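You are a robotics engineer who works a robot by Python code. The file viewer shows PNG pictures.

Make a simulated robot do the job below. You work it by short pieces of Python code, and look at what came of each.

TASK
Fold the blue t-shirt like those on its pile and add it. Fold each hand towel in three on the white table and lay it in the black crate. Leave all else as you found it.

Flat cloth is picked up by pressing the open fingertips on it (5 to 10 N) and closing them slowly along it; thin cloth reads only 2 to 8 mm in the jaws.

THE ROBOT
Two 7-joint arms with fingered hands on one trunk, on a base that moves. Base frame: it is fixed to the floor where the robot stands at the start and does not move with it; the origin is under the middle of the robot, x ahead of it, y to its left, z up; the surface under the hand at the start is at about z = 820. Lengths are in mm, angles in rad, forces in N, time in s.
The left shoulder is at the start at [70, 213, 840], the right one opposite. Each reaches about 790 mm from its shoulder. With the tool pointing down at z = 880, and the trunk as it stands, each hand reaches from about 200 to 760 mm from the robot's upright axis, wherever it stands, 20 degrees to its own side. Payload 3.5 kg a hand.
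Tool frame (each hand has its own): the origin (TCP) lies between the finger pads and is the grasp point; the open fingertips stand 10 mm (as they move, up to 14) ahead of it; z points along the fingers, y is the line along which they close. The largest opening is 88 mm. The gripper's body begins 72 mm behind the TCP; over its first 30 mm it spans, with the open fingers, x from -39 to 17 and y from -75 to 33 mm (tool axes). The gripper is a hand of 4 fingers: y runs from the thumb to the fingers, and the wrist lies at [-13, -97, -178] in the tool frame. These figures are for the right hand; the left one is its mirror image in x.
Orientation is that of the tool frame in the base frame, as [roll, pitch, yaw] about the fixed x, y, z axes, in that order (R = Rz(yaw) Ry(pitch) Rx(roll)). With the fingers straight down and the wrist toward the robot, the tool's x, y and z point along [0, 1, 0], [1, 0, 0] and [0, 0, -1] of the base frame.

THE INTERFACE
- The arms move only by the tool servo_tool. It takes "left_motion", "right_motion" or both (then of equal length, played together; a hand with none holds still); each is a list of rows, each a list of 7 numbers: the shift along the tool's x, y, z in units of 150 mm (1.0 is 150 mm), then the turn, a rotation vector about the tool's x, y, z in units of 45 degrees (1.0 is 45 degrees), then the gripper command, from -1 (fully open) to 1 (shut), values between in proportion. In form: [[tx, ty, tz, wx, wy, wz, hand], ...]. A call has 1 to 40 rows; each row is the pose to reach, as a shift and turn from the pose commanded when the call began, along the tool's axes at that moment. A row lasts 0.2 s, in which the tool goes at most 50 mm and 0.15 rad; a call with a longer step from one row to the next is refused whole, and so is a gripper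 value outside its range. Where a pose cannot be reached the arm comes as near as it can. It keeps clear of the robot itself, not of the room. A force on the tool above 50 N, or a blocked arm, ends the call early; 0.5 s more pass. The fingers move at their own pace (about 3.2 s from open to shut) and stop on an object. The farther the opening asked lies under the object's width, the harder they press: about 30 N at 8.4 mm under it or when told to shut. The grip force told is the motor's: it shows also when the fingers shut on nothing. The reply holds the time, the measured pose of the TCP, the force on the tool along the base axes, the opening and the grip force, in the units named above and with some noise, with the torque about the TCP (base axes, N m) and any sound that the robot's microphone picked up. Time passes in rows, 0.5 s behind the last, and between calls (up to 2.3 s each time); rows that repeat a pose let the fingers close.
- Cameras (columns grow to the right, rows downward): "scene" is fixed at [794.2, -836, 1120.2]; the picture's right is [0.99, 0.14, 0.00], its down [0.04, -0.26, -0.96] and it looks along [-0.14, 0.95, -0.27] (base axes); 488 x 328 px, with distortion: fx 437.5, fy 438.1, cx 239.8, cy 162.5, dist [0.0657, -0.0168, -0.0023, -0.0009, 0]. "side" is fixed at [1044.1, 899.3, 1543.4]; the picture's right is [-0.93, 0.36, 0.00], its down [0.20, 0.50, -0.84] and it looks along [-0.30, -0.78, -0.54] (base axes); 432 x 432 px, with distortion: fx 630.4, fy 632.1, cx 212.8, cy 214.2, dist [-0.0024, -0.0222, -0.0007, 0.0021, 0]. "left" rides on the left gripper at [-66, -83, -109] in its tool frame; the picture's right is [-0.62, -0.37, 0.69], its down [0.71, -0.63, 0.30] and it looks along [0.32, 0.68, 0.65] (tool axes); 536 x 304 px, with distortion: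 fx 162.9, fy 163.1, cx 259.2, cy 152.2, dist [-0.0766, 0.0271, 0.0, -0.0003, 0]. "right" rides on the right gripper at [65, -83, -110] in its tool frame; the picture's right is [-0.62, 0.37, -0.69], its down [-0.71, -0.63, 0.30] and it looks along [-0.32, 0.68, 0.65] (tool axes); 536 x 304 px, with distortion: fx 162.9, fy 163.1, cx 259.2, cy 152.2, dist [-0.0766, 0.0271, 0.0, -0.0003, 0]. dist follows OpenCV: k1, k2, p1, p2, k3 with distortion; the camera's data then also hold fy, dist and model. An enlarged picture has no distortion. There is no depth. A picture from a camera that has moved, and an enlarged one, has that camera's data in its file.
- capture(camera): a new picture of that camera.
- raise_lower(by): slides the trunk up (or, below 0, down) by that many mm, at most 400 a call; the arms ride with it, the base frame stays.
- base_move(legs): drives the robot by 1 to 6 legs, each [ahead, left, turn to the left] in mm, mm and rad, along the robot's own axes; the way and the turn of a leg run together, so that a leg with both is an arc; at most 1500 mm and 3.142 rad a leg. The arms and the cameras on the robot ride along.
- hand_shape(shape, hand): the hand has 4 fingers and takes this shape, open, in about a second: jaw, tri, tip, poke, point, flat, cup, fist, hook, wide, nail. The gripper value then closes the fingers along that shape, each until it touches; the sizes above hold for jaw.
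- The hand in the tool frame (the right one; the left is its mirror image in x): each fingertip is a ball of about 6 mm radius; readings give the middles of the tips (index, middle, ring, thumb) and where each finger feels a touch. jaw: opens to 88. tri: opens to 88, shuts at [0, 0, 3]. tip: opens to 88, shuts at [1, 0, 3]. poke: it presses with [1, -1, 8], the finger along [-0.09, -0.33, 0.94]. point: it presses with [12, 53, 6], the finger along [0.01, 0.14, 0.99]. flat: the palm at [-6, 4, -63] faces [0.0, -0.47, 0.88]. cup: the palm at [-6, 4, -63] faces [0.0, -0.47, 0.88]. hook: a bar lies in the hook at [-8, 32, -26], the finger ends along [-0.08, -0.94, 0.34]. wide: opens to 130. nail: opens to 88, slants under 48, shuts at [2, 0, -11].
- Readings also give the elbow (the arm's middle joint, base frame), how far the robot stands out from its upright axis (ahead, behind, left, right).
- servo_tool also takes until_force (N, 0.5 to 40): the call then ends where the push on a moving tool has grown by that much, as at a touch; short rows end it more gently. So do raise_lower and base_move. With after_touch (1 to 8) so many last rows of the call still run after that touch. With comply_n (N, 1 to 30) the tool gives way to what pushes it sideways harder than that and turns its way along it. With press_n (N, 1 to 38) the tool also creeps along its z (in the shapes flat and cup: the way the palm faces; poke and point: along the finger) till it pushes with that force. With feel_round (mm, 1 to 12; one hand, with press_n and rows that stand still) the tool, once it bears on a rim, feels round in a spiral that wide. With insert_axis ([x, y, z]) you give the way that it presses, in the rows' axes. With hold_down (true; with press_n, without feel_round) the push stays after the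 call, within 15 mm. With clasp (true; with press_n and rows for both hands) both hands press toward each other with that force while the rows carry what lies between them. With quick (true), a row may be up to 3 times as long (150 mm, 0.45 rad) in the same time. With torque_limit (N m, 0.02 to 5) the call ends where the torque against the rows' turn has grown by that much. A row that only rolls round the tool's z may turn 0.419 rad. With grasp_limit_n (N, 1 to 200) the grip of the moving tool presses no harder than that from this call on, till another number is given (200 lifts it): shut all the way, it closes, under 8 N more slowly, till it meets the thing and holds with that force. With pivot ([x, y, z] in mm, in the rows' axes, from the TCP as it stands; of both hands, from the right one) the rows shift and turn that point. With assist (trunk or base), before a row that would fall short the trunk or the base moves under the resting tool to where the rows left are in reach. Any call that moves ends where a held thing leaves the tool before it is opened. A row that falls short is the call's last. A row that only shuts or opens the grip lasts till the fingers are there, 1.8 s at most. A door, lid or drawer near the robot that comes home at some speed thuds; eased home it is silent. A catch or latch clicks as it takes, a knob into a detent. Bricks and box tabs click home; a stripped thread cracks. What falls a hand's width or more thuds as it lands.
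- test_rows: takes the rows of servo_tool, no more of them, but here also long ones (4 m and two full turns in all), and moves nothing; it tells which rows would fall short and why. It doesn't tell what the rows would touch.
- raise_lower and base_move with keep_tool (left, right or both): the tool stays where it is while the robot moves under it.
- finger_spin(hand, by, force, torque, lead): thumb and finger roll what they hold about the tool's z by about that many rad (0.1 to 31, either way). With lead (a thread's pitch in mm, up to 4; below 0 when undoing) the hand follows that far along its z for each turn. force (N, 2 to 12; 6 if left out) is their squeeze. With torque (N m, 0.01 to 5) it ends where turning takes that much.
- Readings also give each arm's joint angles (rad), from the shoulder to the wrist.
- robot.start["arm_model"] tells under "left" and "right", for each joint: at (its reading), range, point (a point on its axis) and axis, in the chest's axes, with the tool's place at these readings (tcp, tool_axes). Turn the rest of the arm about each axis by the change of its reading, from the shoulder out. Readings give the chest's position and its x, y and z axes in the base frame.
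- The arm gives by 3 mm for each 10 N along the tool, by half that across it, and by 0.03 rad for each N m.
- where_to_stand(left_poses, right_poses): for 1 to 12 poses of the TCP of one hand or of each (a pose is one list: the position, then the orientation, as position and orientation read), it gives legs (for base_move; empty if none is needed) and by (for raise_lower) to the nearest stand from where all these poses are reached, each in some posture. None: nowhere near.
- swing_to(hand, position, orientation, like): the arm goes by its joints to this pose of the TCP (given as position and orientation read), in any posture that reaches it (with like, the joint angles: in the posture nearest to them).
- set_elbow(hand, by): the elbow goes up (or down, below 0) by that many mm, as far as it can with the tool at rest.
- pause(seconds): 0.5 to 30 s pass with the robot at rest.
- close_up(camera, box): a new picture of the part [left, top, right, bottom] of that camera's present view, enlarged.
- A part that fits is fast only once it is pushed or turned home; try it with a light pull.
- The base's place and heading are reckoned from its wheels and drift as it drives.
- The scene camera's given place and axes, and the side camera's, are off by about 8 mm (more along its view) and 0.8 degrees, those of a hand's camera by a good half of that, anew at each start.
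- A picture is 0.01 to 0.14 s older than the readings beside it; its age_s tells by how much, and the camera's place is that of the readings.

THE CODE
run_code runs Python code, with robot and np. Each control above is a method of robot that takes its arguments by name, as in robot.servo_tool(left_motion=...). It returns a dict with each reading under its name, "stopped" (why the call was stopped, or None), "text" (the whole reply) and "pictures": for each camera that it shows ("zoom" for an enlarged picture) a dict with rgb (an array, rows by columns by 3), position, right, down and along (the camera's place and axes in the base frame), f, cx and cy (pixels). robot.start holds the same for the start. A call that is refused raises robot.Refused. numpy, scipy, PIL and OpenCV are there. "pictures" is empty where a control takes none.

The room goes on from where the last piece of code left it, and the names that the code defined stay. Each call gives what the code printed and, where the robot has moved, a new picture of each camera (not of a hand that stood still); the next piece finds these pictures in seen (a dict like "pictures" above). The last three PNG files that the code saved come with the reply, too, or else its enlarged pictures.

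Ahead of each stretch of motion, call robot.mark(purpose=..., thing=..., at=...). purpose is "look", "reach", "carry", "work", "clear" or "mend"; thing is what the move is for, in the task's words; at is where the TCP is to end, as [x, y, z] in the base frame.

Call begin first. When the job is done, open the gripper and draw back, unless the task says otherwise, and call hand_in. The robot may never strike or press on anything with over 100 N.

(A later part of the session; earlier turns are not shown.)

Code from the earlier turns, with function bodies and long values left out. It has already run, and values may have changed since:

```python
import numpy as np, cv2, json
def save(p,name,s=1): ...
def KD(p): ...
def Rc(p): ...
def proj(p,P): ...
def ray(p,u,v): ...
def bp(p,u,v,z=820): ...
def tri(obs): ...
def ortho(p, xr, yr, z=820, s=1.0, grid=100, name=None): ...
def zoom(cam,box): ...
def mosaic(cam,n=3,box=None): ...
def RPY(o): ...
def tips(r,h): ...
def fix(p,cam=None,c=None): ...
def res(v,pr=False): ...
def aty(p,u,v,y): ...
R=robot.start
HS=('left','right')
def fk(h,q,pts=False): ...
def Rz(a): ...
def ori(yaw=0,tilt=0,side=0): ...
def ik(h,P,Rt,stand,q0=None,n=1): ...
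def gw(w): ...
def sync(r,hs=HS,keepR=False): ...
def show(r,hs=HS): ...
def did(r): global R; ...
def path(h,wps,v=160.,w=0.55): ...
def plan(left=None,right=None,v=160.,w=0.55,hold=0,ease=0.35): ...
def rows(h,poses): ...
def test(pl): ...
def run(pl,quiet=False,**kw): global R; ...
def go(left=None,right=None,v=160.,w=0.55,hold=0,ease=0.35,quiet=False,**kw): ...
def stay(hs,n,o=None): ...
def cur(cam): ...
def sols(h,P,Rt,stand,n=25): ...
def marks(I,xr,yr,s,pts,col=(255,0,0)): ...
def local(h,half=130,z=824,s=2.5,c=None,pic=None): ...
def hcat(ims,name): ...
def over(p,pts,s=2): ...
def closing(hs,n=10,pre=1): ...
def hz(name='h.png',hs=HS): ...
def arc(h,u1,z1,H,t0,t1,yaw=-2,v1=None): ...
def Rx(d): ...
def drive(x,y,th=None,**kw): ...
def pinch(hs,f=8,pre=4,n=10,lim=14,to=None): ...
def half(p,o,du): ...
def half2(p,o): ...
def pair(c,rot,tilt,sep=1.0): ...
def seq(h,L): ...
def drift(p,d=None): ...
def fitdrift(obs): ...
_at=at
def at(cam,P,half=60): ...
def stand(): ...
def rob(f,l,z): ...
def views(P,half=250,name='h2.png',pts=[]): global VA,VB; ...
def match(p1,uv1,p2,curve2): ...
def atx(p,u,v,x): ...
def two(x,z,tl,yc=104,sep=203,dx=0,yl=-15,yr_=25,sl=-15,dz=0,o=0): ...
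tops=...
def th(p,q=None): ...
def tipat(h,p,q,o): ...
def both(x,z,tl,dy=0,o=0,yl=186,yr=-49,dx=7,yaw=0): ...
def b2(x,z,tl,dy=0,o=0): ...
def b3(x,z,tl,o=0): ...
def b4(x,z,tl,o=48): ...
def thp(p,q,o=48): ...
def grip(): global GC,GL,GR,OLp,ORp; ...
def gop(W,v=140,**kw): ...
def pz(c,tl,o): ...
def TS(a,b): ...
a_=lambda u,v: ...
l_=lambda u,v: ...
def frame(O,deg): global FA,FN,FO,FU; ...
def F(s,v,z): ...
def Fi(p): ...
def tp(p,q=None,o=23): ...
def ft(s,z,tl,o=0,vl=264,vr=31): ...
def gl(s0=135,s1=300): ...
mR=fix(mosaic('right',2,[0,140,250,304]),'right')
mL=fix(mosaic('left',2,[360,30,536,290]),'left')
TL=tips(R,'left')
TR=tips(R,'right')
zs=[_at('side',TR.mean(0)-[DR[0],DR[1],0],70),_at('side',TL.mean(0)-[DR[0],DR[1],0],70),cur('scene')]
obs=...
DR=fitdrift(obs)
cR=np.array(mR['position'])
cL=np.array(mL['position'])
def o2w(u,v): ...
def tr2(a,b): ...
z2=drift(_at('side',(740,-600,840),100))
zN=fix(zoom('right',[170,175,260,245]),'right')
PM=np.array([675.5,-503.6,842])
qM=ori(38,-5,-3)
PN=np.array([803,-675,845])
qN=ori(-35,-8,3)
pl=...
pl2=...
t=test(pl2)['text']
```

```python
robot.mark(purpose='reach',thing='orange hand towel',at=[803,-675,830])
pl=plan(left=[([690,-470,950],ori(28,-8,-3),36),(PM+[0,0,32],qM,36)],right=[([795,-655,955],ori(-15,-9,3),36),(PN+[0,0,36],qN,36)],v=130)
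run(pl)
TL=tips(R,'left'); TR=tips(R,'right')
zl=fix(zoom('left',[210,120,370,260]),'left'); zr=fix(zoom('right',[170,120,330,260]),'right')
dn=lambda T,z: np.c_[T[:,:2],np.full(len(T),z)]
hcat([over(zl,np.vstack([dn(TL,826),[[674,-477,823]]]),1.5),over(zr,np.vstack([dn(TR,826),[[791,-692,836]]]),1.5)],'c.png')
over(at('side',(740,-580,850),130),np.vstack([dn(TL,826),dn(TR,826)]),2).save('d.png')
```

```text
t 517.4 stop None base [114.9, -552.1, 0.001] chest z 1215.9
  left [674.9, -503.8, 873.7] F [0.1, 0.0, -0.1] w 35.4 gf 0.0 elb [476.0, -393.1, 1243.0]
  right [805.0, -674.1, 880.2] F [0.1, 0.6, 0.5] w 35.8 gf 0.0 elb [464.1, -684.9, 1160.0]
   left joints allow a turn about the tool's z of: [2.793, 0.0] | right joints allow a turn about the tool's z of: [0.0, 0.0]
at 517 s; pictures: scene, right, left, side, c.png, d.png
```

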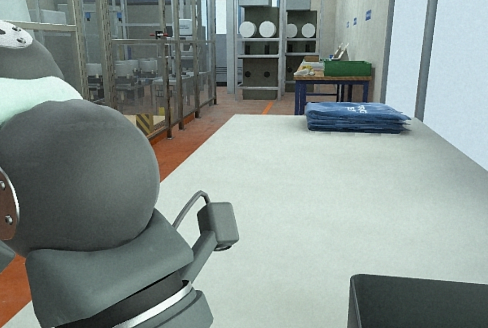

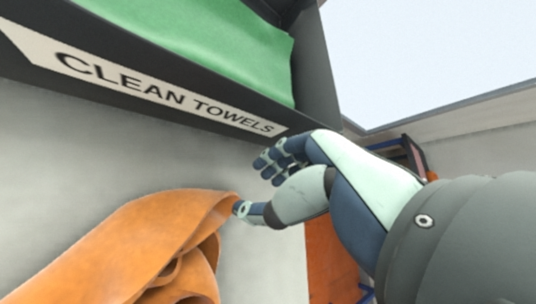

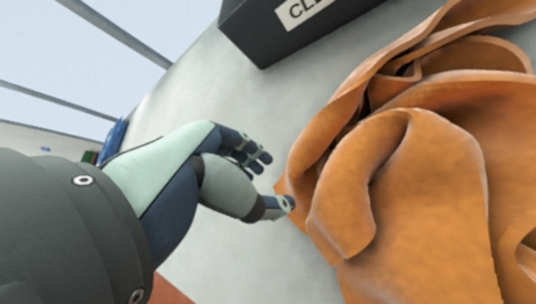

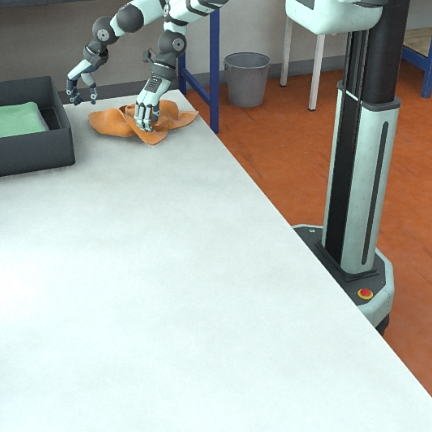

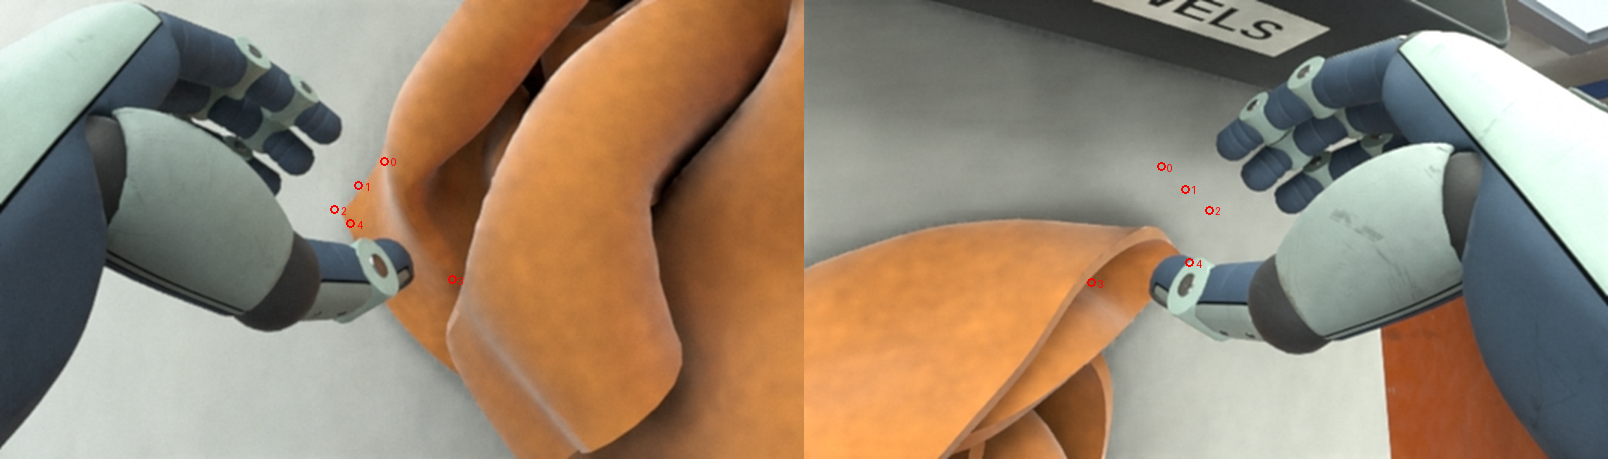

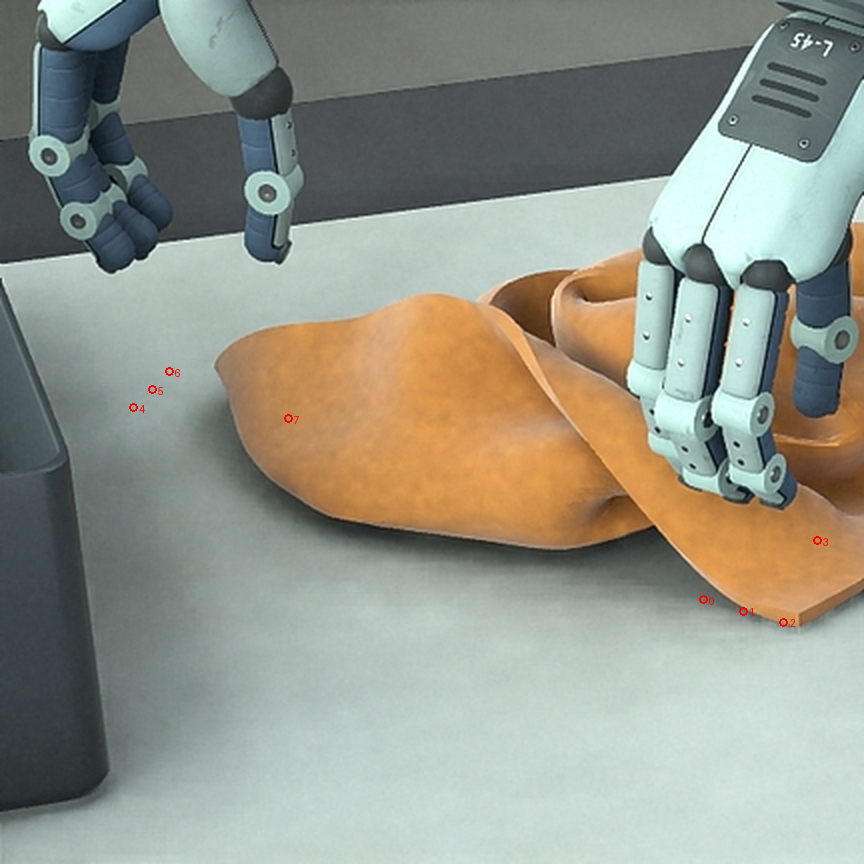

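```python
PM=np.array([681,-499.5,838]); PN=np.array([801.5,-674.5,838])
pl=plan(left=[(PM+[0,0,14],qM,36),(PM,qM,36)],right=[(PN+[0,0,16],qN,36),(PN,qN,36)],v=60)
t=test(pl)['text']; print(t[:60])
if 'every row' in t:
    run(pl,quiet=True)
    r=pinch(HS,f=6,pre=4,n=9,lim=14)
    zl=fix(zoom('left',[210,120,370,260]),'left'); zr=fix(zoom('right',[170,120,330,260]),'right')
    hcat([over(zl,[],1.5),over(zr,[],1.5)],'c.png')
    over(at('side',(740,-580,850),130),[],2).save('d.png')
```

```text
4 rows: every row is in reach
left fingertips at the last pose, as now bent (base frame): [[703.0, -489.0, 834.0], [694.0, -478.0, 833.0], [686.0, -467.0, 834.0], [661.0, -516.0, 838.0]]
right fingertips at the last pose, as now bent (base frame): [[824.0, -684.0, 832.0], [815.0, -696.0, 831.0], [808.0, -708.0, 833.0], [781.0, -661.0, 838.0]]
every row is in reach
left fingertips at the last pose, as n
pressed [([681.6, -499.7, 834.0], [0.3, 0.3, 5.4]), ([803.4, -673.4, 830.8], [0.9, 0.1, 4.6])]
t 524.3 stop None base [114.9, -552.1, 0.001] chest z 1216.2
  left [680.8, -500.8, 832.6] F [0.7, 1.0, 4.6] w 8.4 gf 14.4 elb [475.1, -401.0, 1210.8]
  right [803.2, -673.3, 827.7] F [-0.8, -1.0, 6.8] w 11.0 gf 14.0 elb [456.0, -700.1, 1116.9]
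   left joints allow a turn about the tool's z of: [2.443, -0.175] | right joints allow a turn about the tool's z of: [0.0, 0.0]
[[[-4.4, 9.2, 2.8], [9.9, 8.3, 2.2], [23.9, 5.3, 1.4], [-0.7, -5.6, 1.3]], [[5.3, 7.9, 2.4], [-8.6, 10.1, 1.1], [-22.5, 7.8, -0.3], [2.5, -0.8, -0.2]]]
at 524 s; pictures: scene, right, left, side, c.png, d.png
```

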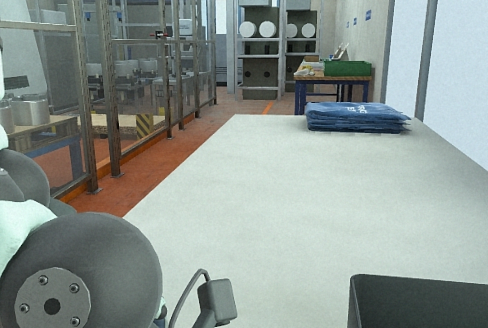

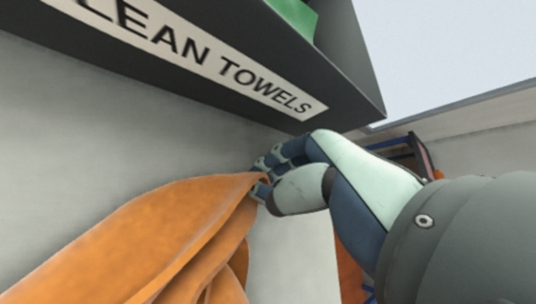

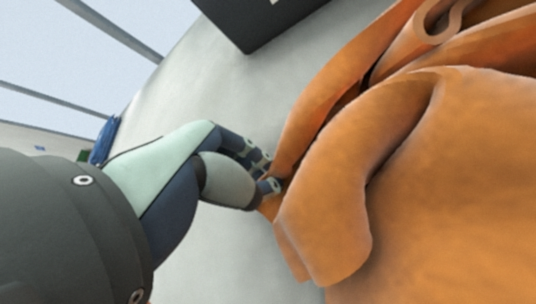

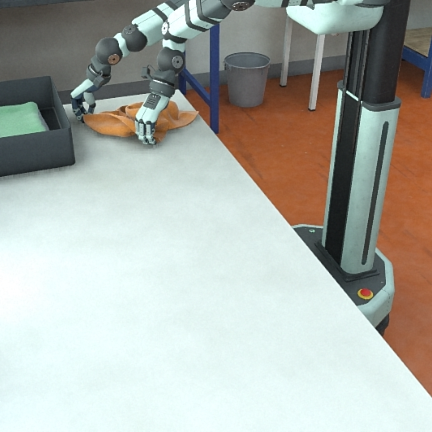

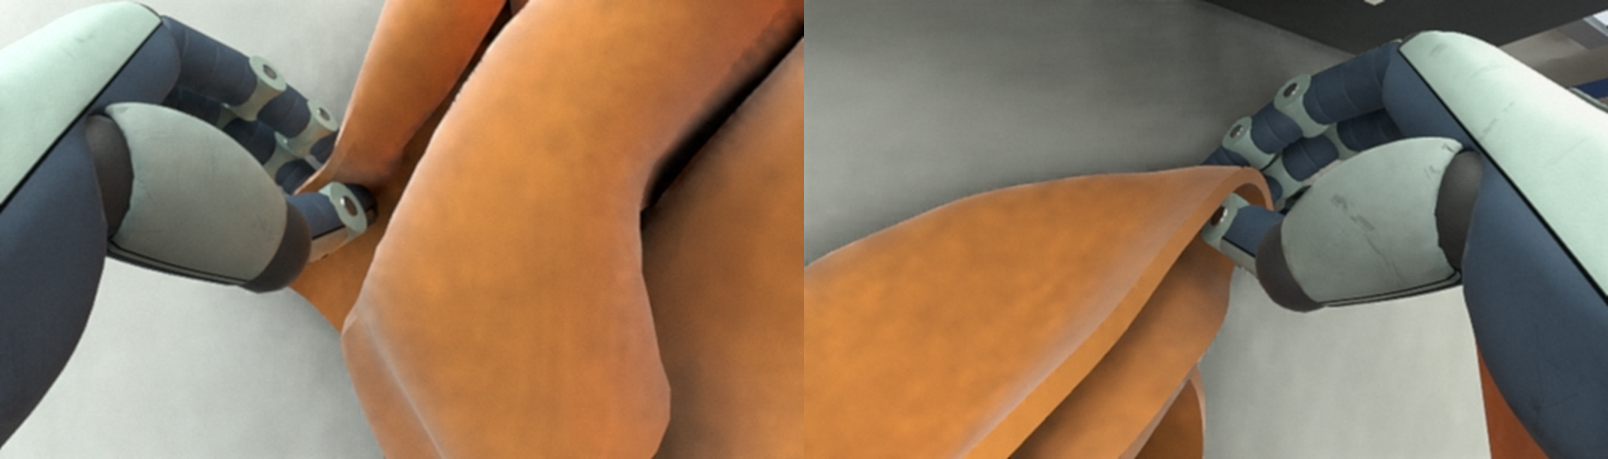

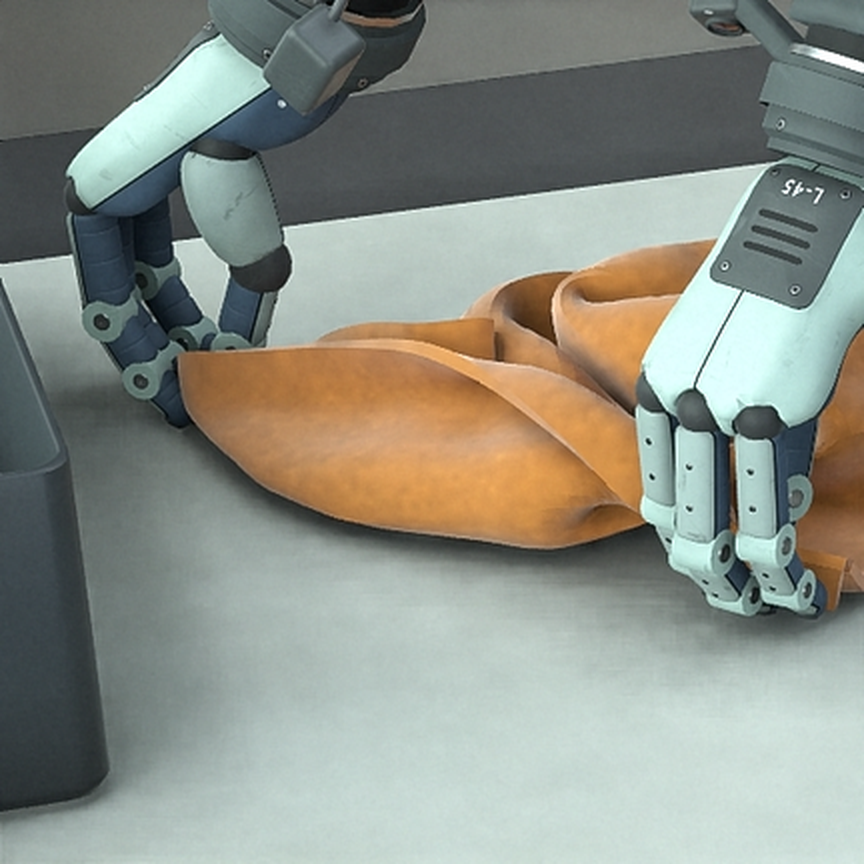

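```python
sync(R,keepR=True)
WL=[([679,-498,875],ori(35,-3,-3),0),([655,-468,1010],ori(16,12,-3),0),([600,-436,1210],ori(4,32,-3),0)]
WR=[([793,-673,872],ori(-33,-5,3),0),([700,-682,1010],ori(-16,12,3),0),([600,-664,1210],ori(-4,32,3),0)]
pl=plan(left=WL,right=WR,v=150); t=test(pl)['text']; print(t[:400])
if 'every row' in t:
    robot.mark(purpose='work',thing='orange hand towel',at=[600,-664,1210])
    run(pl)
    hcat([over(at('side',(620,-550,1020),260),[],2),over(cur('scene'),[],1.6)],'c.png'); hz('d.png')
```

```text
15 rows: every row is in reach
left fingertips at the last pose, as now bent (base frame): [[609.0, -441.0, 1210.0], [608.0, -426.0, 1210.0], [604.0, -412.0, 1209.0], [595.0, -438.0, 1203.0]]
right fingertips at the last pose, as now bent (base frame): [[605.0, -660.0, 1210.0], [606.0, -674.0, 1210.0], [602.0, -688.0, 1210.0], [595.0, -662.0, 1206.0]]
every row is in reach
left fingertips at the last pose, as now bent (base frame): [[609.0, -441.0, 1210.0], [608.0, -426.0, 1210.0], [604.0, -412.0, 1209.0], [595.0, -438.0, 1203.0]]
right fingertips at the last pose, as now bent (base frame): [[605.0, -660.0, 1210.0], [606.0, -674.0, 1210.0], [602.0, -688.0, 1210.0], [595.0, -662.0, 1206.0]]
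t 528.3 stop None base [114.9, -552.1, 0.001] chest z 1216.0
  left [598.9, -435.6, 1207.4] F [-0.1, -0.4, -0.5] w 5.8 gf 14.3 elb [316.0, -253.1, 1468.0]
  right [595.8, -664.2, 1207.8] F [0.2, 1.1, -1.2] w 9.7 gf 13.4 elb [287.0, -823.0, 1488.0]
   left joints allow a turn about the tool's z of: [3.491, -3.491] | right joints allow a turn about the tool's z of: [3.491, -3.491]
at 529 s; pictures: scene, right, left, side, c.png, d.png
```

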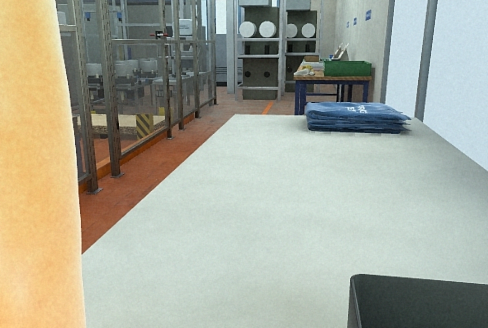

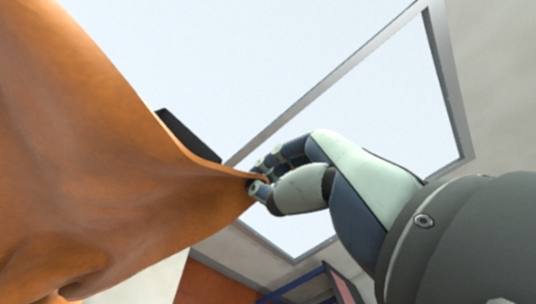

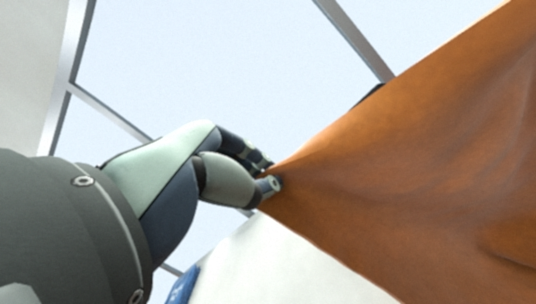

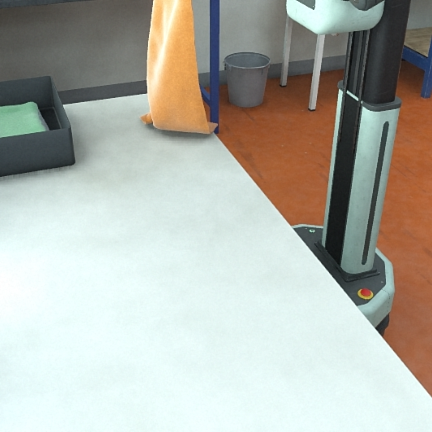

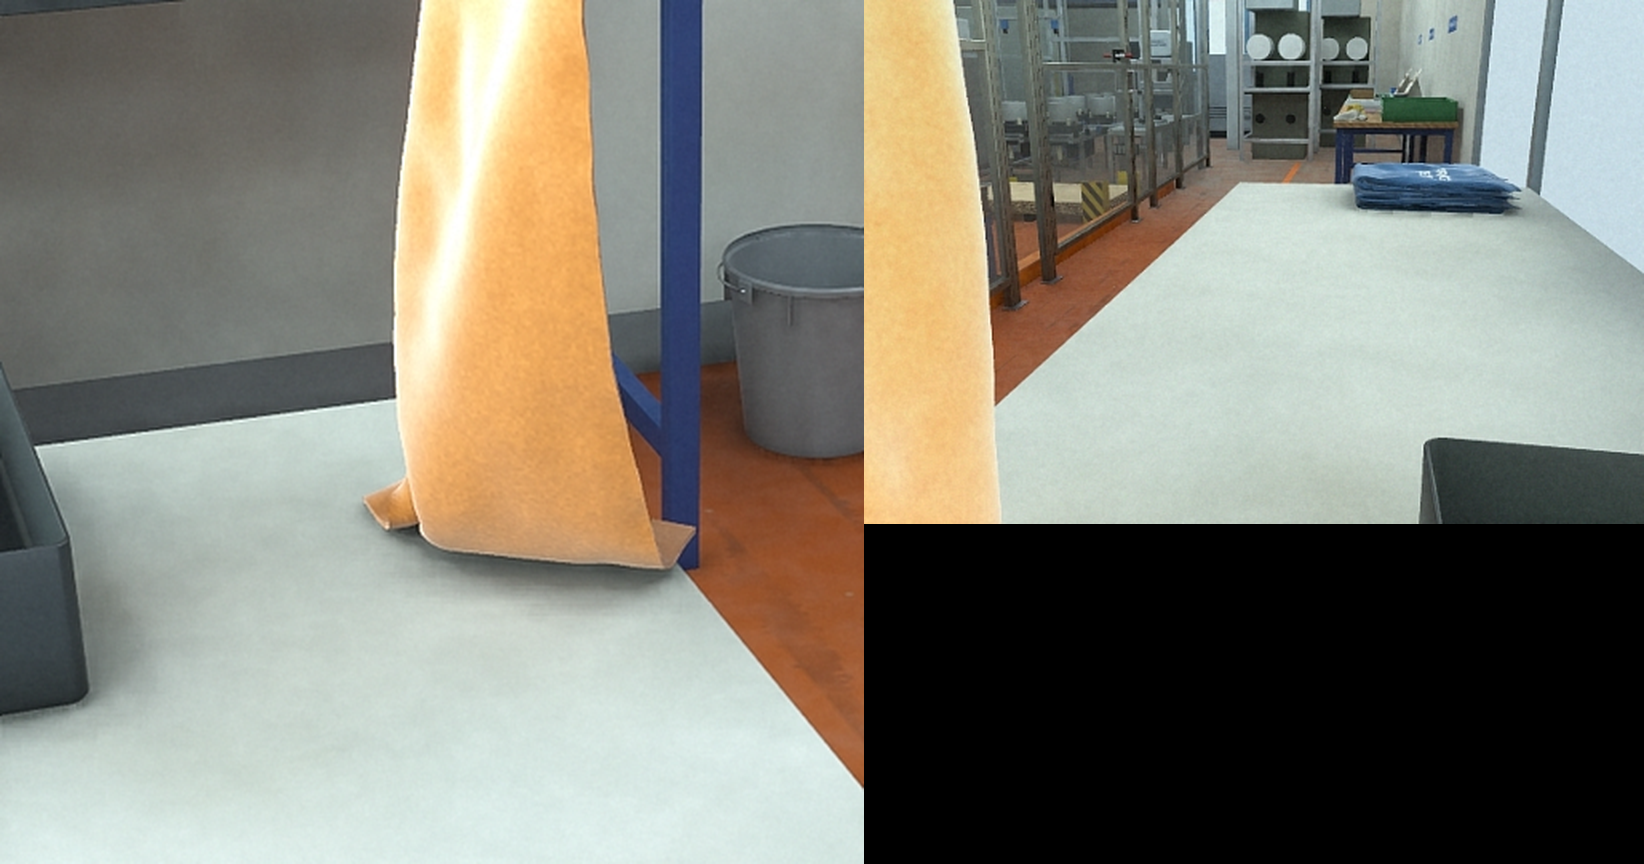

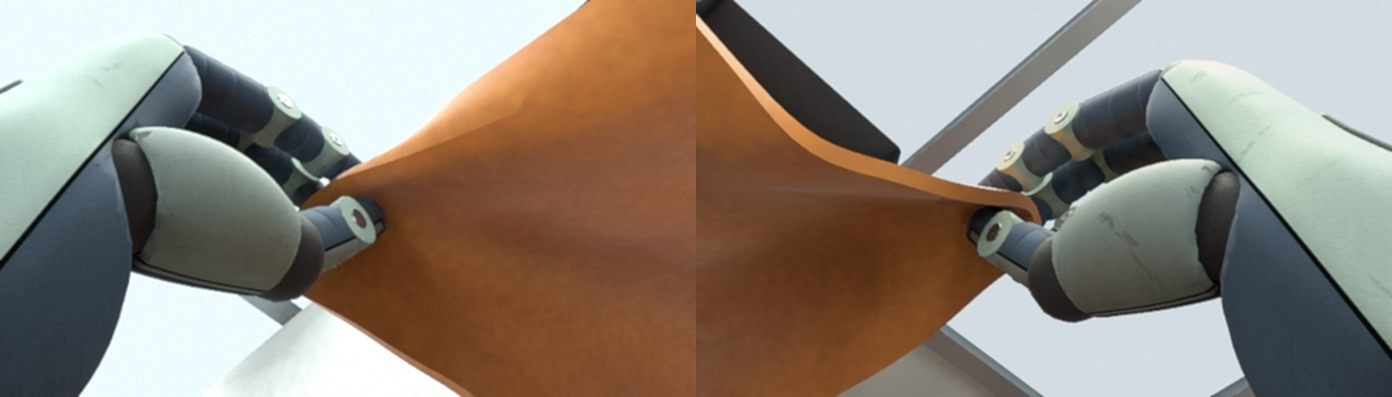

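```python
WL=[([540,-431,1262],ori(3,36,-3),0),([465,-429,1250],ori(2,30,-3),0)]
WR=[([540,-669,1262],ori(-3,36,3),0),([465,-671,1250],ori(-2,30,3),0)]
pl=plan(left=WL,right=WR,v=110); t=test(pl)['text']; print(t[:400])
if 'every row' in t:
    robot.mark(purpose='work',thing='orange hand towel',at=[465,-671,1250])
    run(pl)
    hcat([over(at('side',(480,-550,950),260),[],2)],'c.png'); hz('d.png')
```

```text
8 rows: left hand would fall short: row 4, 5, 6, 7, 8 (row 4: joint 4 at its end (1 is at the shoulder); short by 9.0 mm and 0.017 rad; the last pose is in reach with the trunk moved by -100.0 mm; with assist the robot looks for a place from which the rows are in reach)
right hand would fall short: row 4, 5, 6, 7, 8 (row 4: joint 1, 4 at its end (1 is at the shoulder); short by 12.0 mm and 0.017 rad; the last pose is in reach with the trunk moved by -100.0 mm; with assist the robot looks for a place from which the rows are in reach)
left fingertips at the last pose, as now bent (base frame): [[475.0, -434.0, 1249.0], [473.0, -420.0, 1249.0], [468.0, -406.0, 1247.0], [462.0, -431.0, 1245.0]]
right fingertips at the last pose, as now bent (base frame): [[470.0, -667.0, 1250.0], [469.0, -682.0, 1249.0], [467.0, -695.0, 1249.0], [459.0, -670.0, 1247.0]]
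left hand would fall short: row 4, 5, 6, 7, 8 (row 4: joint 4 at its end (1 is at the shoulder); short by 9.0 mm and 0.017 rad; the last pose is in reach with the trunk moved by -100.0 mm; with assist the robot looks for a place from which the rows are in reach)
right hand would fall short: row 4, 5, 6, 7, 8 (row 4: joint 1, 4 at its end (1 is at the shoulder); short by 12.0 mm and 0.017 rad; the
at 529 s; pictures: scene, side
```

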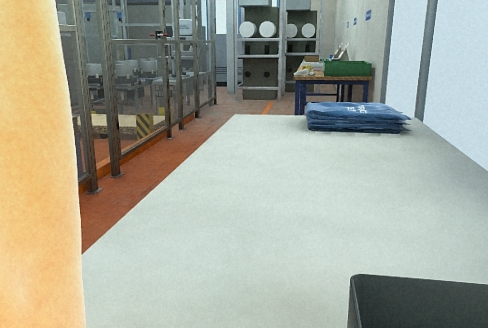

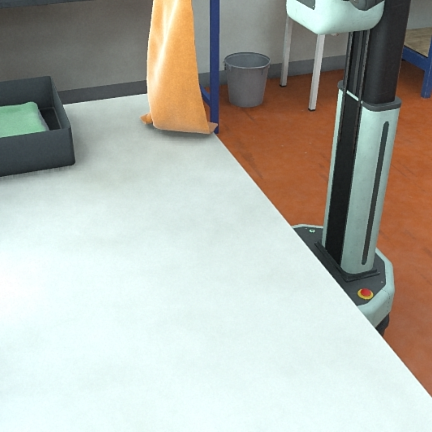

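```python
WL=[([605,-429,1325],ori(2,40,-3),0)]
WR=[([605,-671,1325],ori(-2,40,3),0)]
pl=plan(left=WL,right=WR,v=110); t=test(pl)['text']; print(t[:400])
if 'every row' in t:
    robot.mark(purpose='work',thing='orange hand towel',at=[605,-671,1325])
    run(pl)
    hcat([over(at('side',(600,-550,950),260),[],2)],'c.png'); hz('d.png')
```

```text
6 rows: every row is in reach
left fingertips at the last pose, as now bent (base frame): [[615.0, -434.0, 1326.0], [612.0, -420.0, 1326.0], [608.0, -406.0, 1323.0], [602.0, -431.0, 1319.0]]
right fingertips at the last pose, as now bent (base frame): [[610.0, -667.0, 1327.0], [609.0, -682.0, 1325.0], [607.0, -695.0, 1326.0], [599.0, -670.0, 1322.0]]
every row is in reach
left fingertips at the last pose, as now bent (base frame): [[615.0, -434.0, 1326.0], [612.0, -420.0, 1326.0], [608.0, -406.0, 1323.0], [602.0, -431.0, 1319.0]]
right fingertips at the last pose, as now bent (base frame): [[610.0, -667.0, 1327.0], [609.0, -682.0, 1325.0], [607.0, -695.0, 1326.0], [599.0, -670.0, 1322.0]]
t 531.4 stop None base [114.9, -552.1, 0.001] chest z 1216.2
  left [605.2, -429.6, 1322.1] F [-0.1, -0.5, -0.5] w 5.8 gf 14.2 elb [276.9, -207.9, 1466.0]
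  right [601.4, -671.1, 1322.4] F [0.1, 1.4, -1.3] w 9.6 gf 13.8 elb [276.2, -892.9, 1467.1]
   left joints allow a turn about the tool's z of: [3.665, -2.094] | right joints allow a turn about the tool's z of: [2.094, -3.665]
at 532 s; pictures: scene, right, left, side, c.png, d.png
```

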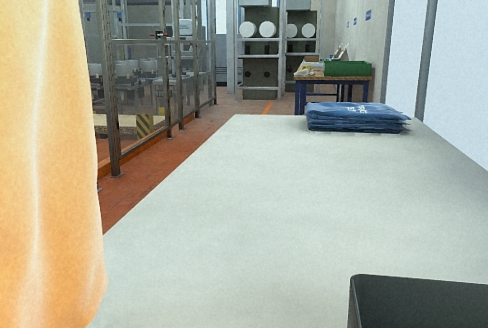

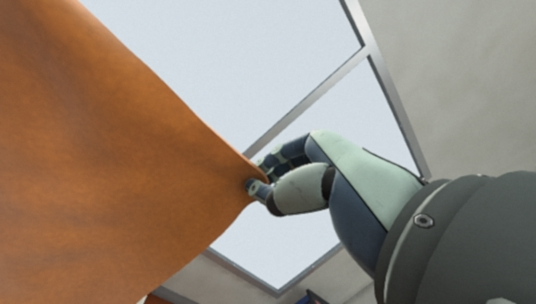

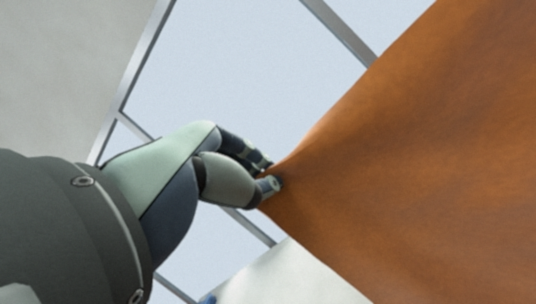

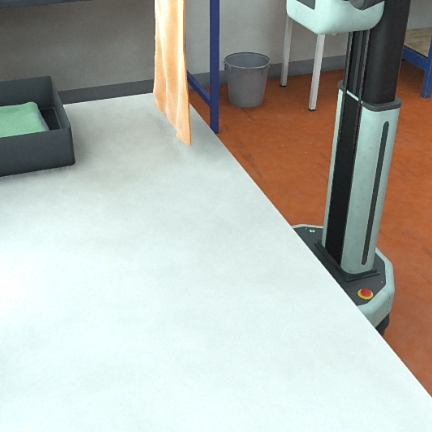

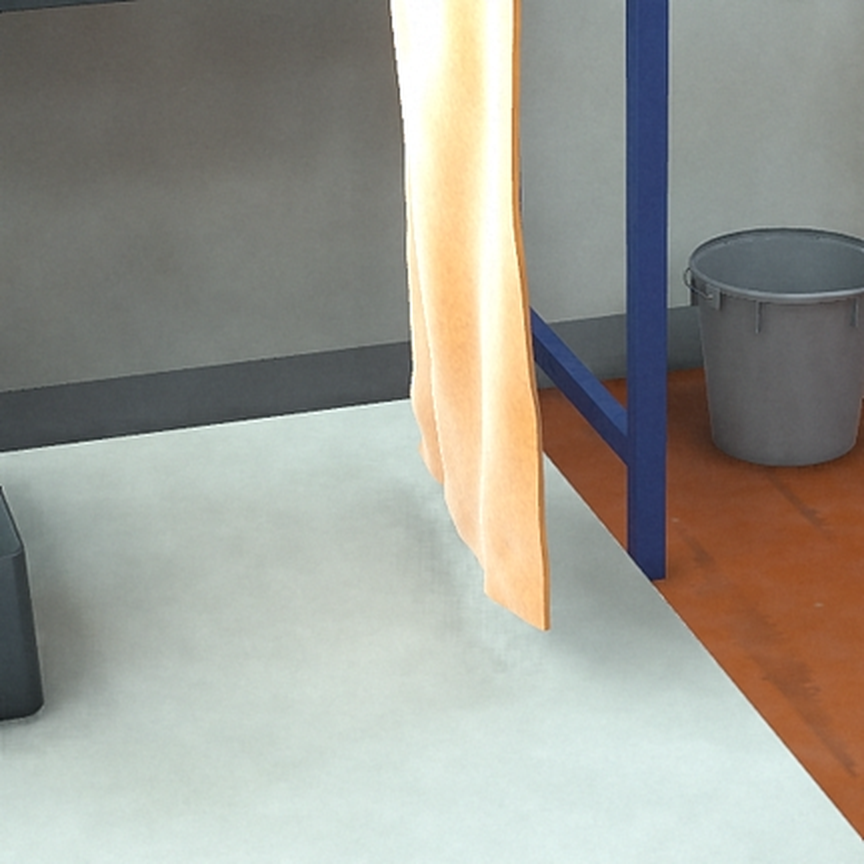

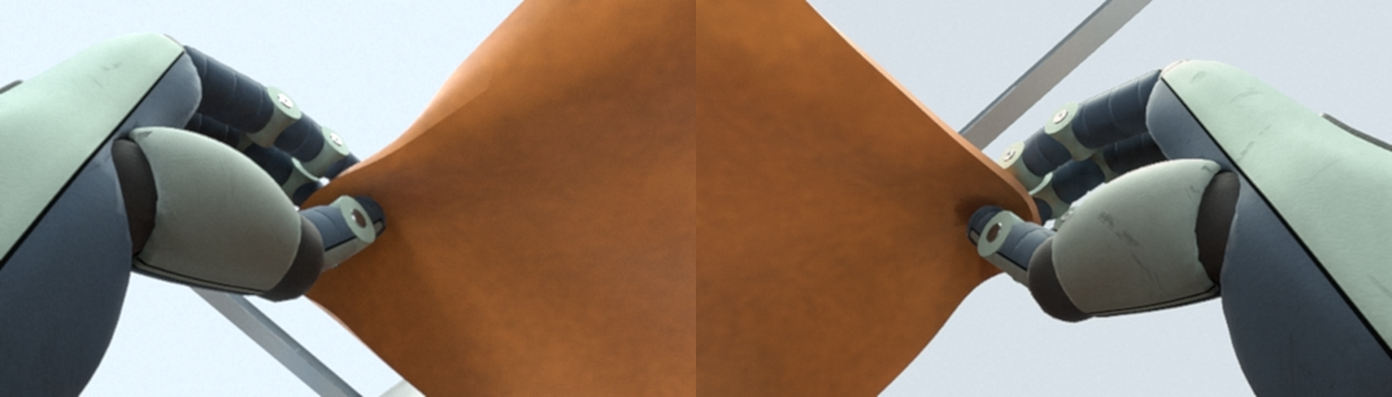

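```python
robot.mark(purpose='carry',thing='orange hand towel',at=[470,-250,1322])
r=drive(-18,-130,0.0)
sync(R,keepR=True)
ims=[]
for i in range(2):
    ims.append(over(at('scene',(480,-130,1000),300),[],1.5))
hcat(ims,'c.png')
```

```text
t 535.2 stop None base [-19.1, -129.3, 0.02] chest z 1216.2
  left [467.0, 2.3, 1322.2] F [0.0, -0.5, -0.5] w 5.8 gf 14.4 elb [134.2, 215.0, 1465.9]
  right [469.0, -239.5, 1322.3] F [0.2, 1.3, -1.3] w 9.6 gf 14.1 elb [150.0, -470.0, 1467.0]
at 535 s; pictures: scene, right, left, side, c.png
```

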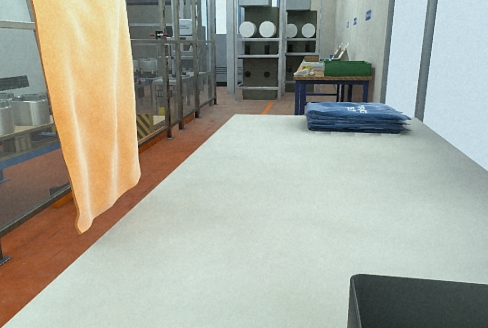

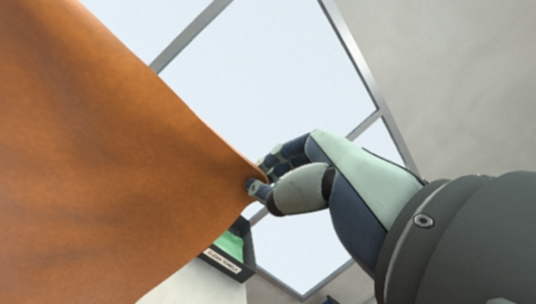

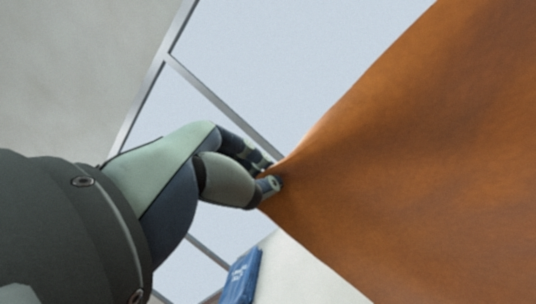

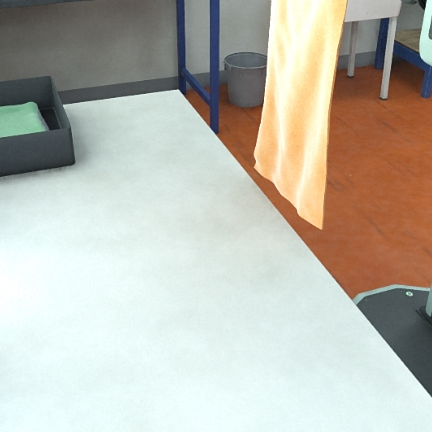

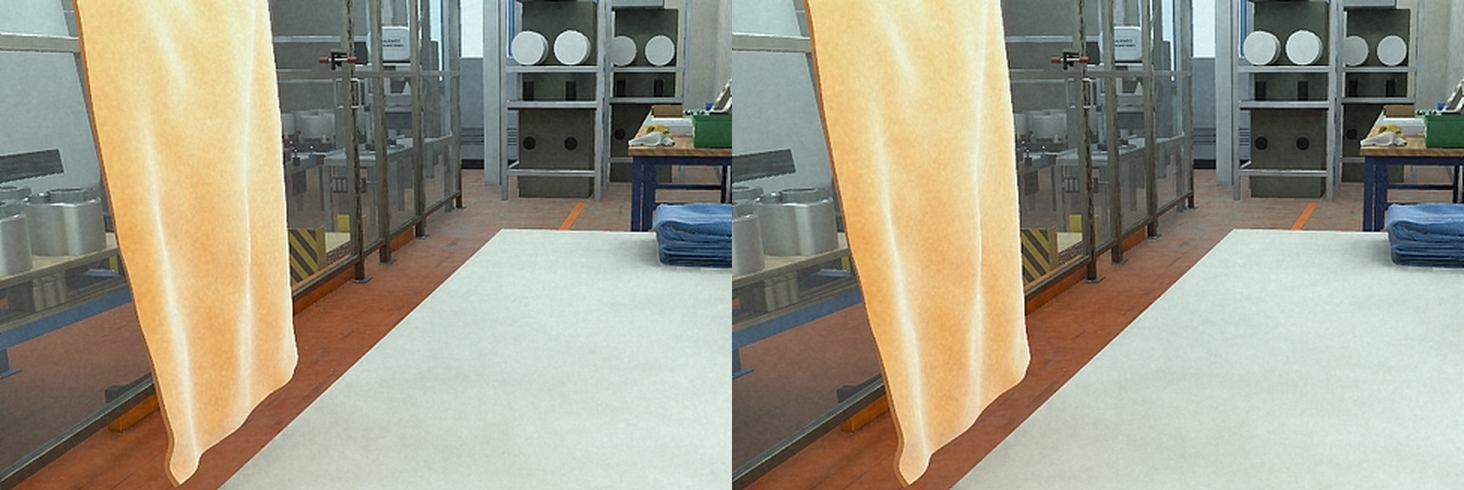

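```python
def ot(x,z,tl,yc=-119,sep=243,yw=1.5,o=0): return ([x,yc+sep/2,z],ori(yw,tl,-3),o),([x,yc-sep/2,z],ori(-yw,tl,3),o)
W=[ot(466,1190,26),ot(515,1060,16),ot(610,945,8),ot(650,905,4)]
pl=plan(left=[w[0] for w in W],right=[w[1] for w in W],v=160); t=test(pl)['text']; print(t[:300])
if 'every row' in t:
    robot.mark(purpose='work',thing='orange hand towel',at=[975,-240,905])
    run(pl)
    hcat([over(at('scene',(560,-130,800),260),[],1.6),over(at('side',(560,-130,820),260),[],1.4)],'c.png')
```

```text
15 rows: every row is in reach
left fingertips at the last pose, as now bent (base frame): [[661.0, -3.0, 902.0], [659.0, 11.0, 903.0], [654.0, 25.0, 903.0], [647.0, 0.0, 904.0]]
right fingertips at the last pose, as now bent (base frame): [[660.0, -236.0, 904.0], [659.0, -251.0, 903.0], [657.0, -264.0, 904.0], [649.0, -240.0, 906.0]]
every row is in reach
left fingertips at the last pose, as now bent (base frame): [[661.0, -3.0, 902.0], [659.0, 11.0, 903.0], [654.0, 25.0, 903.0], [647.0, 0.0, 904.0]]
right fingertips at the last pose, as now bent (base frame): [[660.0, -236.0, 904.0], [659.0, -251.0, 903.0], [657.0, -264.0, 904.
t 541.8 stop None base [-19.1, -129.2, 0.02] chest z 1216.3
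  left [650.6, 0.9, 904.8] F [-0.2, -0.3, -0.2] w 5.6 gf 14.1 elb [335.2, 134.9, 1249.1]
  right [651.2, -240.6, 904.8] F [-0.5, 0.8, -0.2] w 9.6 gf 13.5 elb [346.1, -384.0, 1253.0]
   left joints allow a turn about the tool's z of: [1.222, -0.698] | right joints allow a turn about the tool's z of: [0.698, -1.222]
at 542 s; pictures: scene, right, left, side, c.png
```

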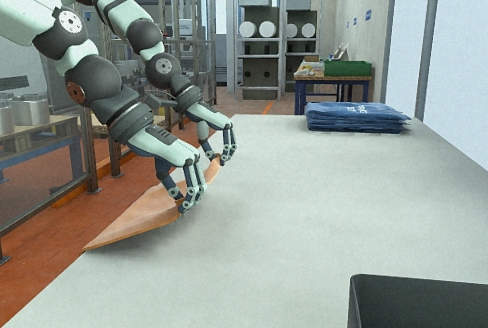

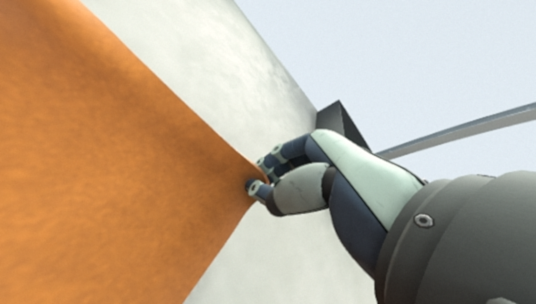

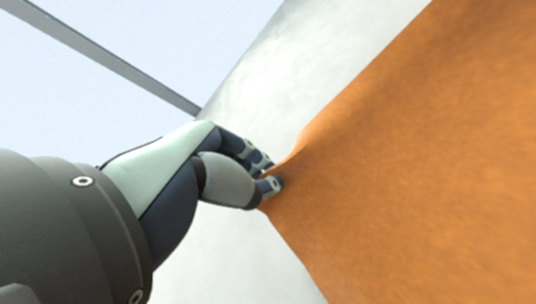

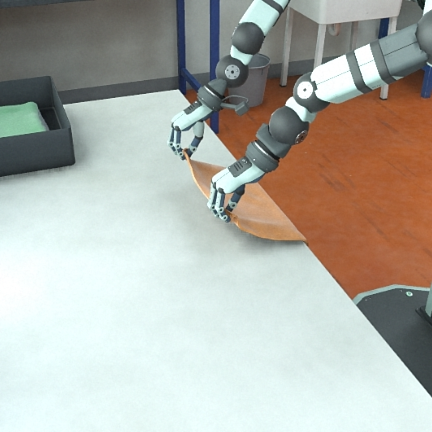

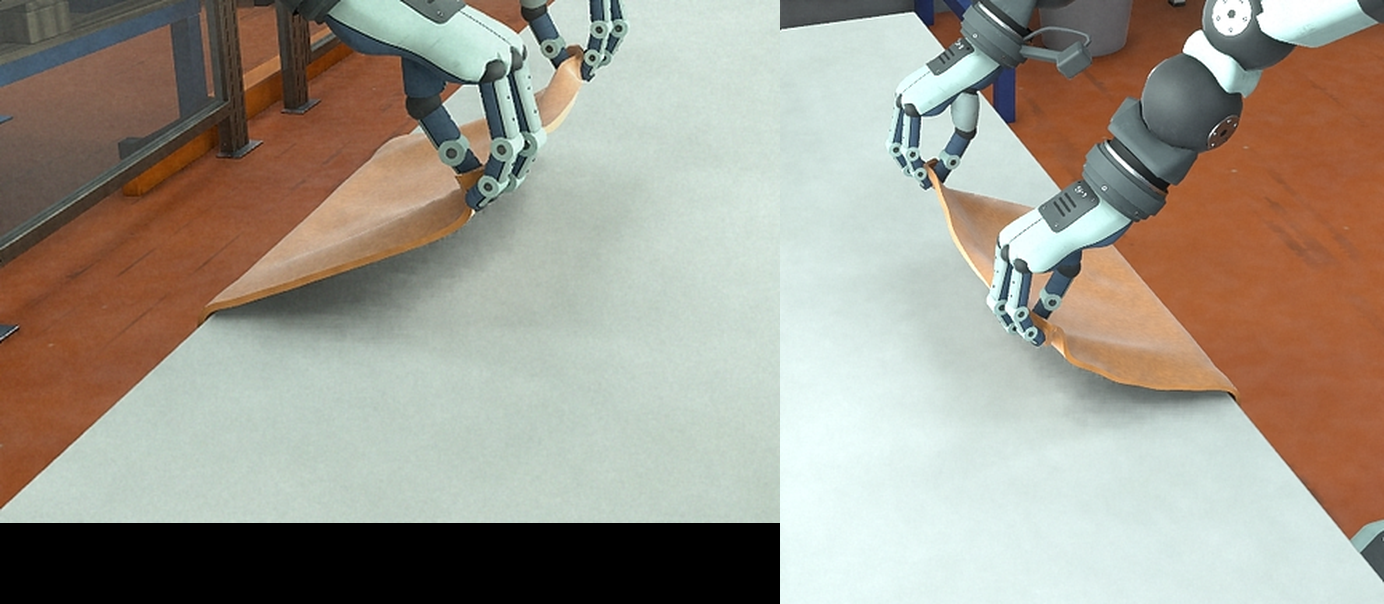

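```python
r=drive(305,-128,0.02); sync(R,keepR=True)
TL=tips(R,'left'); TR=tips(R,'right')
zs=[_at('scene',TR.mean(0)-[DR[0],DR[1],0],70),_at('scene',TL.mean(0)-[DR[0],DR[1],0],70),_at('side',TR.mean(0)-[DR[0],DR[1],0],70),_at('side',TL.mean(0)-[DR[0],DR[1],0],70)]
hcat([over(drift(zs[0]),TR,1.5),over(drift(zs[1]),TL,1.5)],'c.png'); hcat([over(drift(zs[2]),TR,1.5),over(drift(zs[3]),TL,1.5)],'d.png')
tops(xr=(470,1050),yr=(-340,120),z=826,s=1.5)
```

```text
t 546.5 stop None base [303.3, -129.6, 0.021] chest z 1216.2
  left [972.3, -2.1, 905.0] F [-0.1, 0.0, 0.0] w 5.6 gf 13.9 elb [658.0, 134.0, 1249.0]
  right [972.0, -243.7, 904.6] F [0.1, 0.8, 0.0] w 9.6 gf 13.5 elb [666.0, -384.9, 1251.9]
at 547 s; pictures: scene, right, left, side, c.png, d.png, o.png
```

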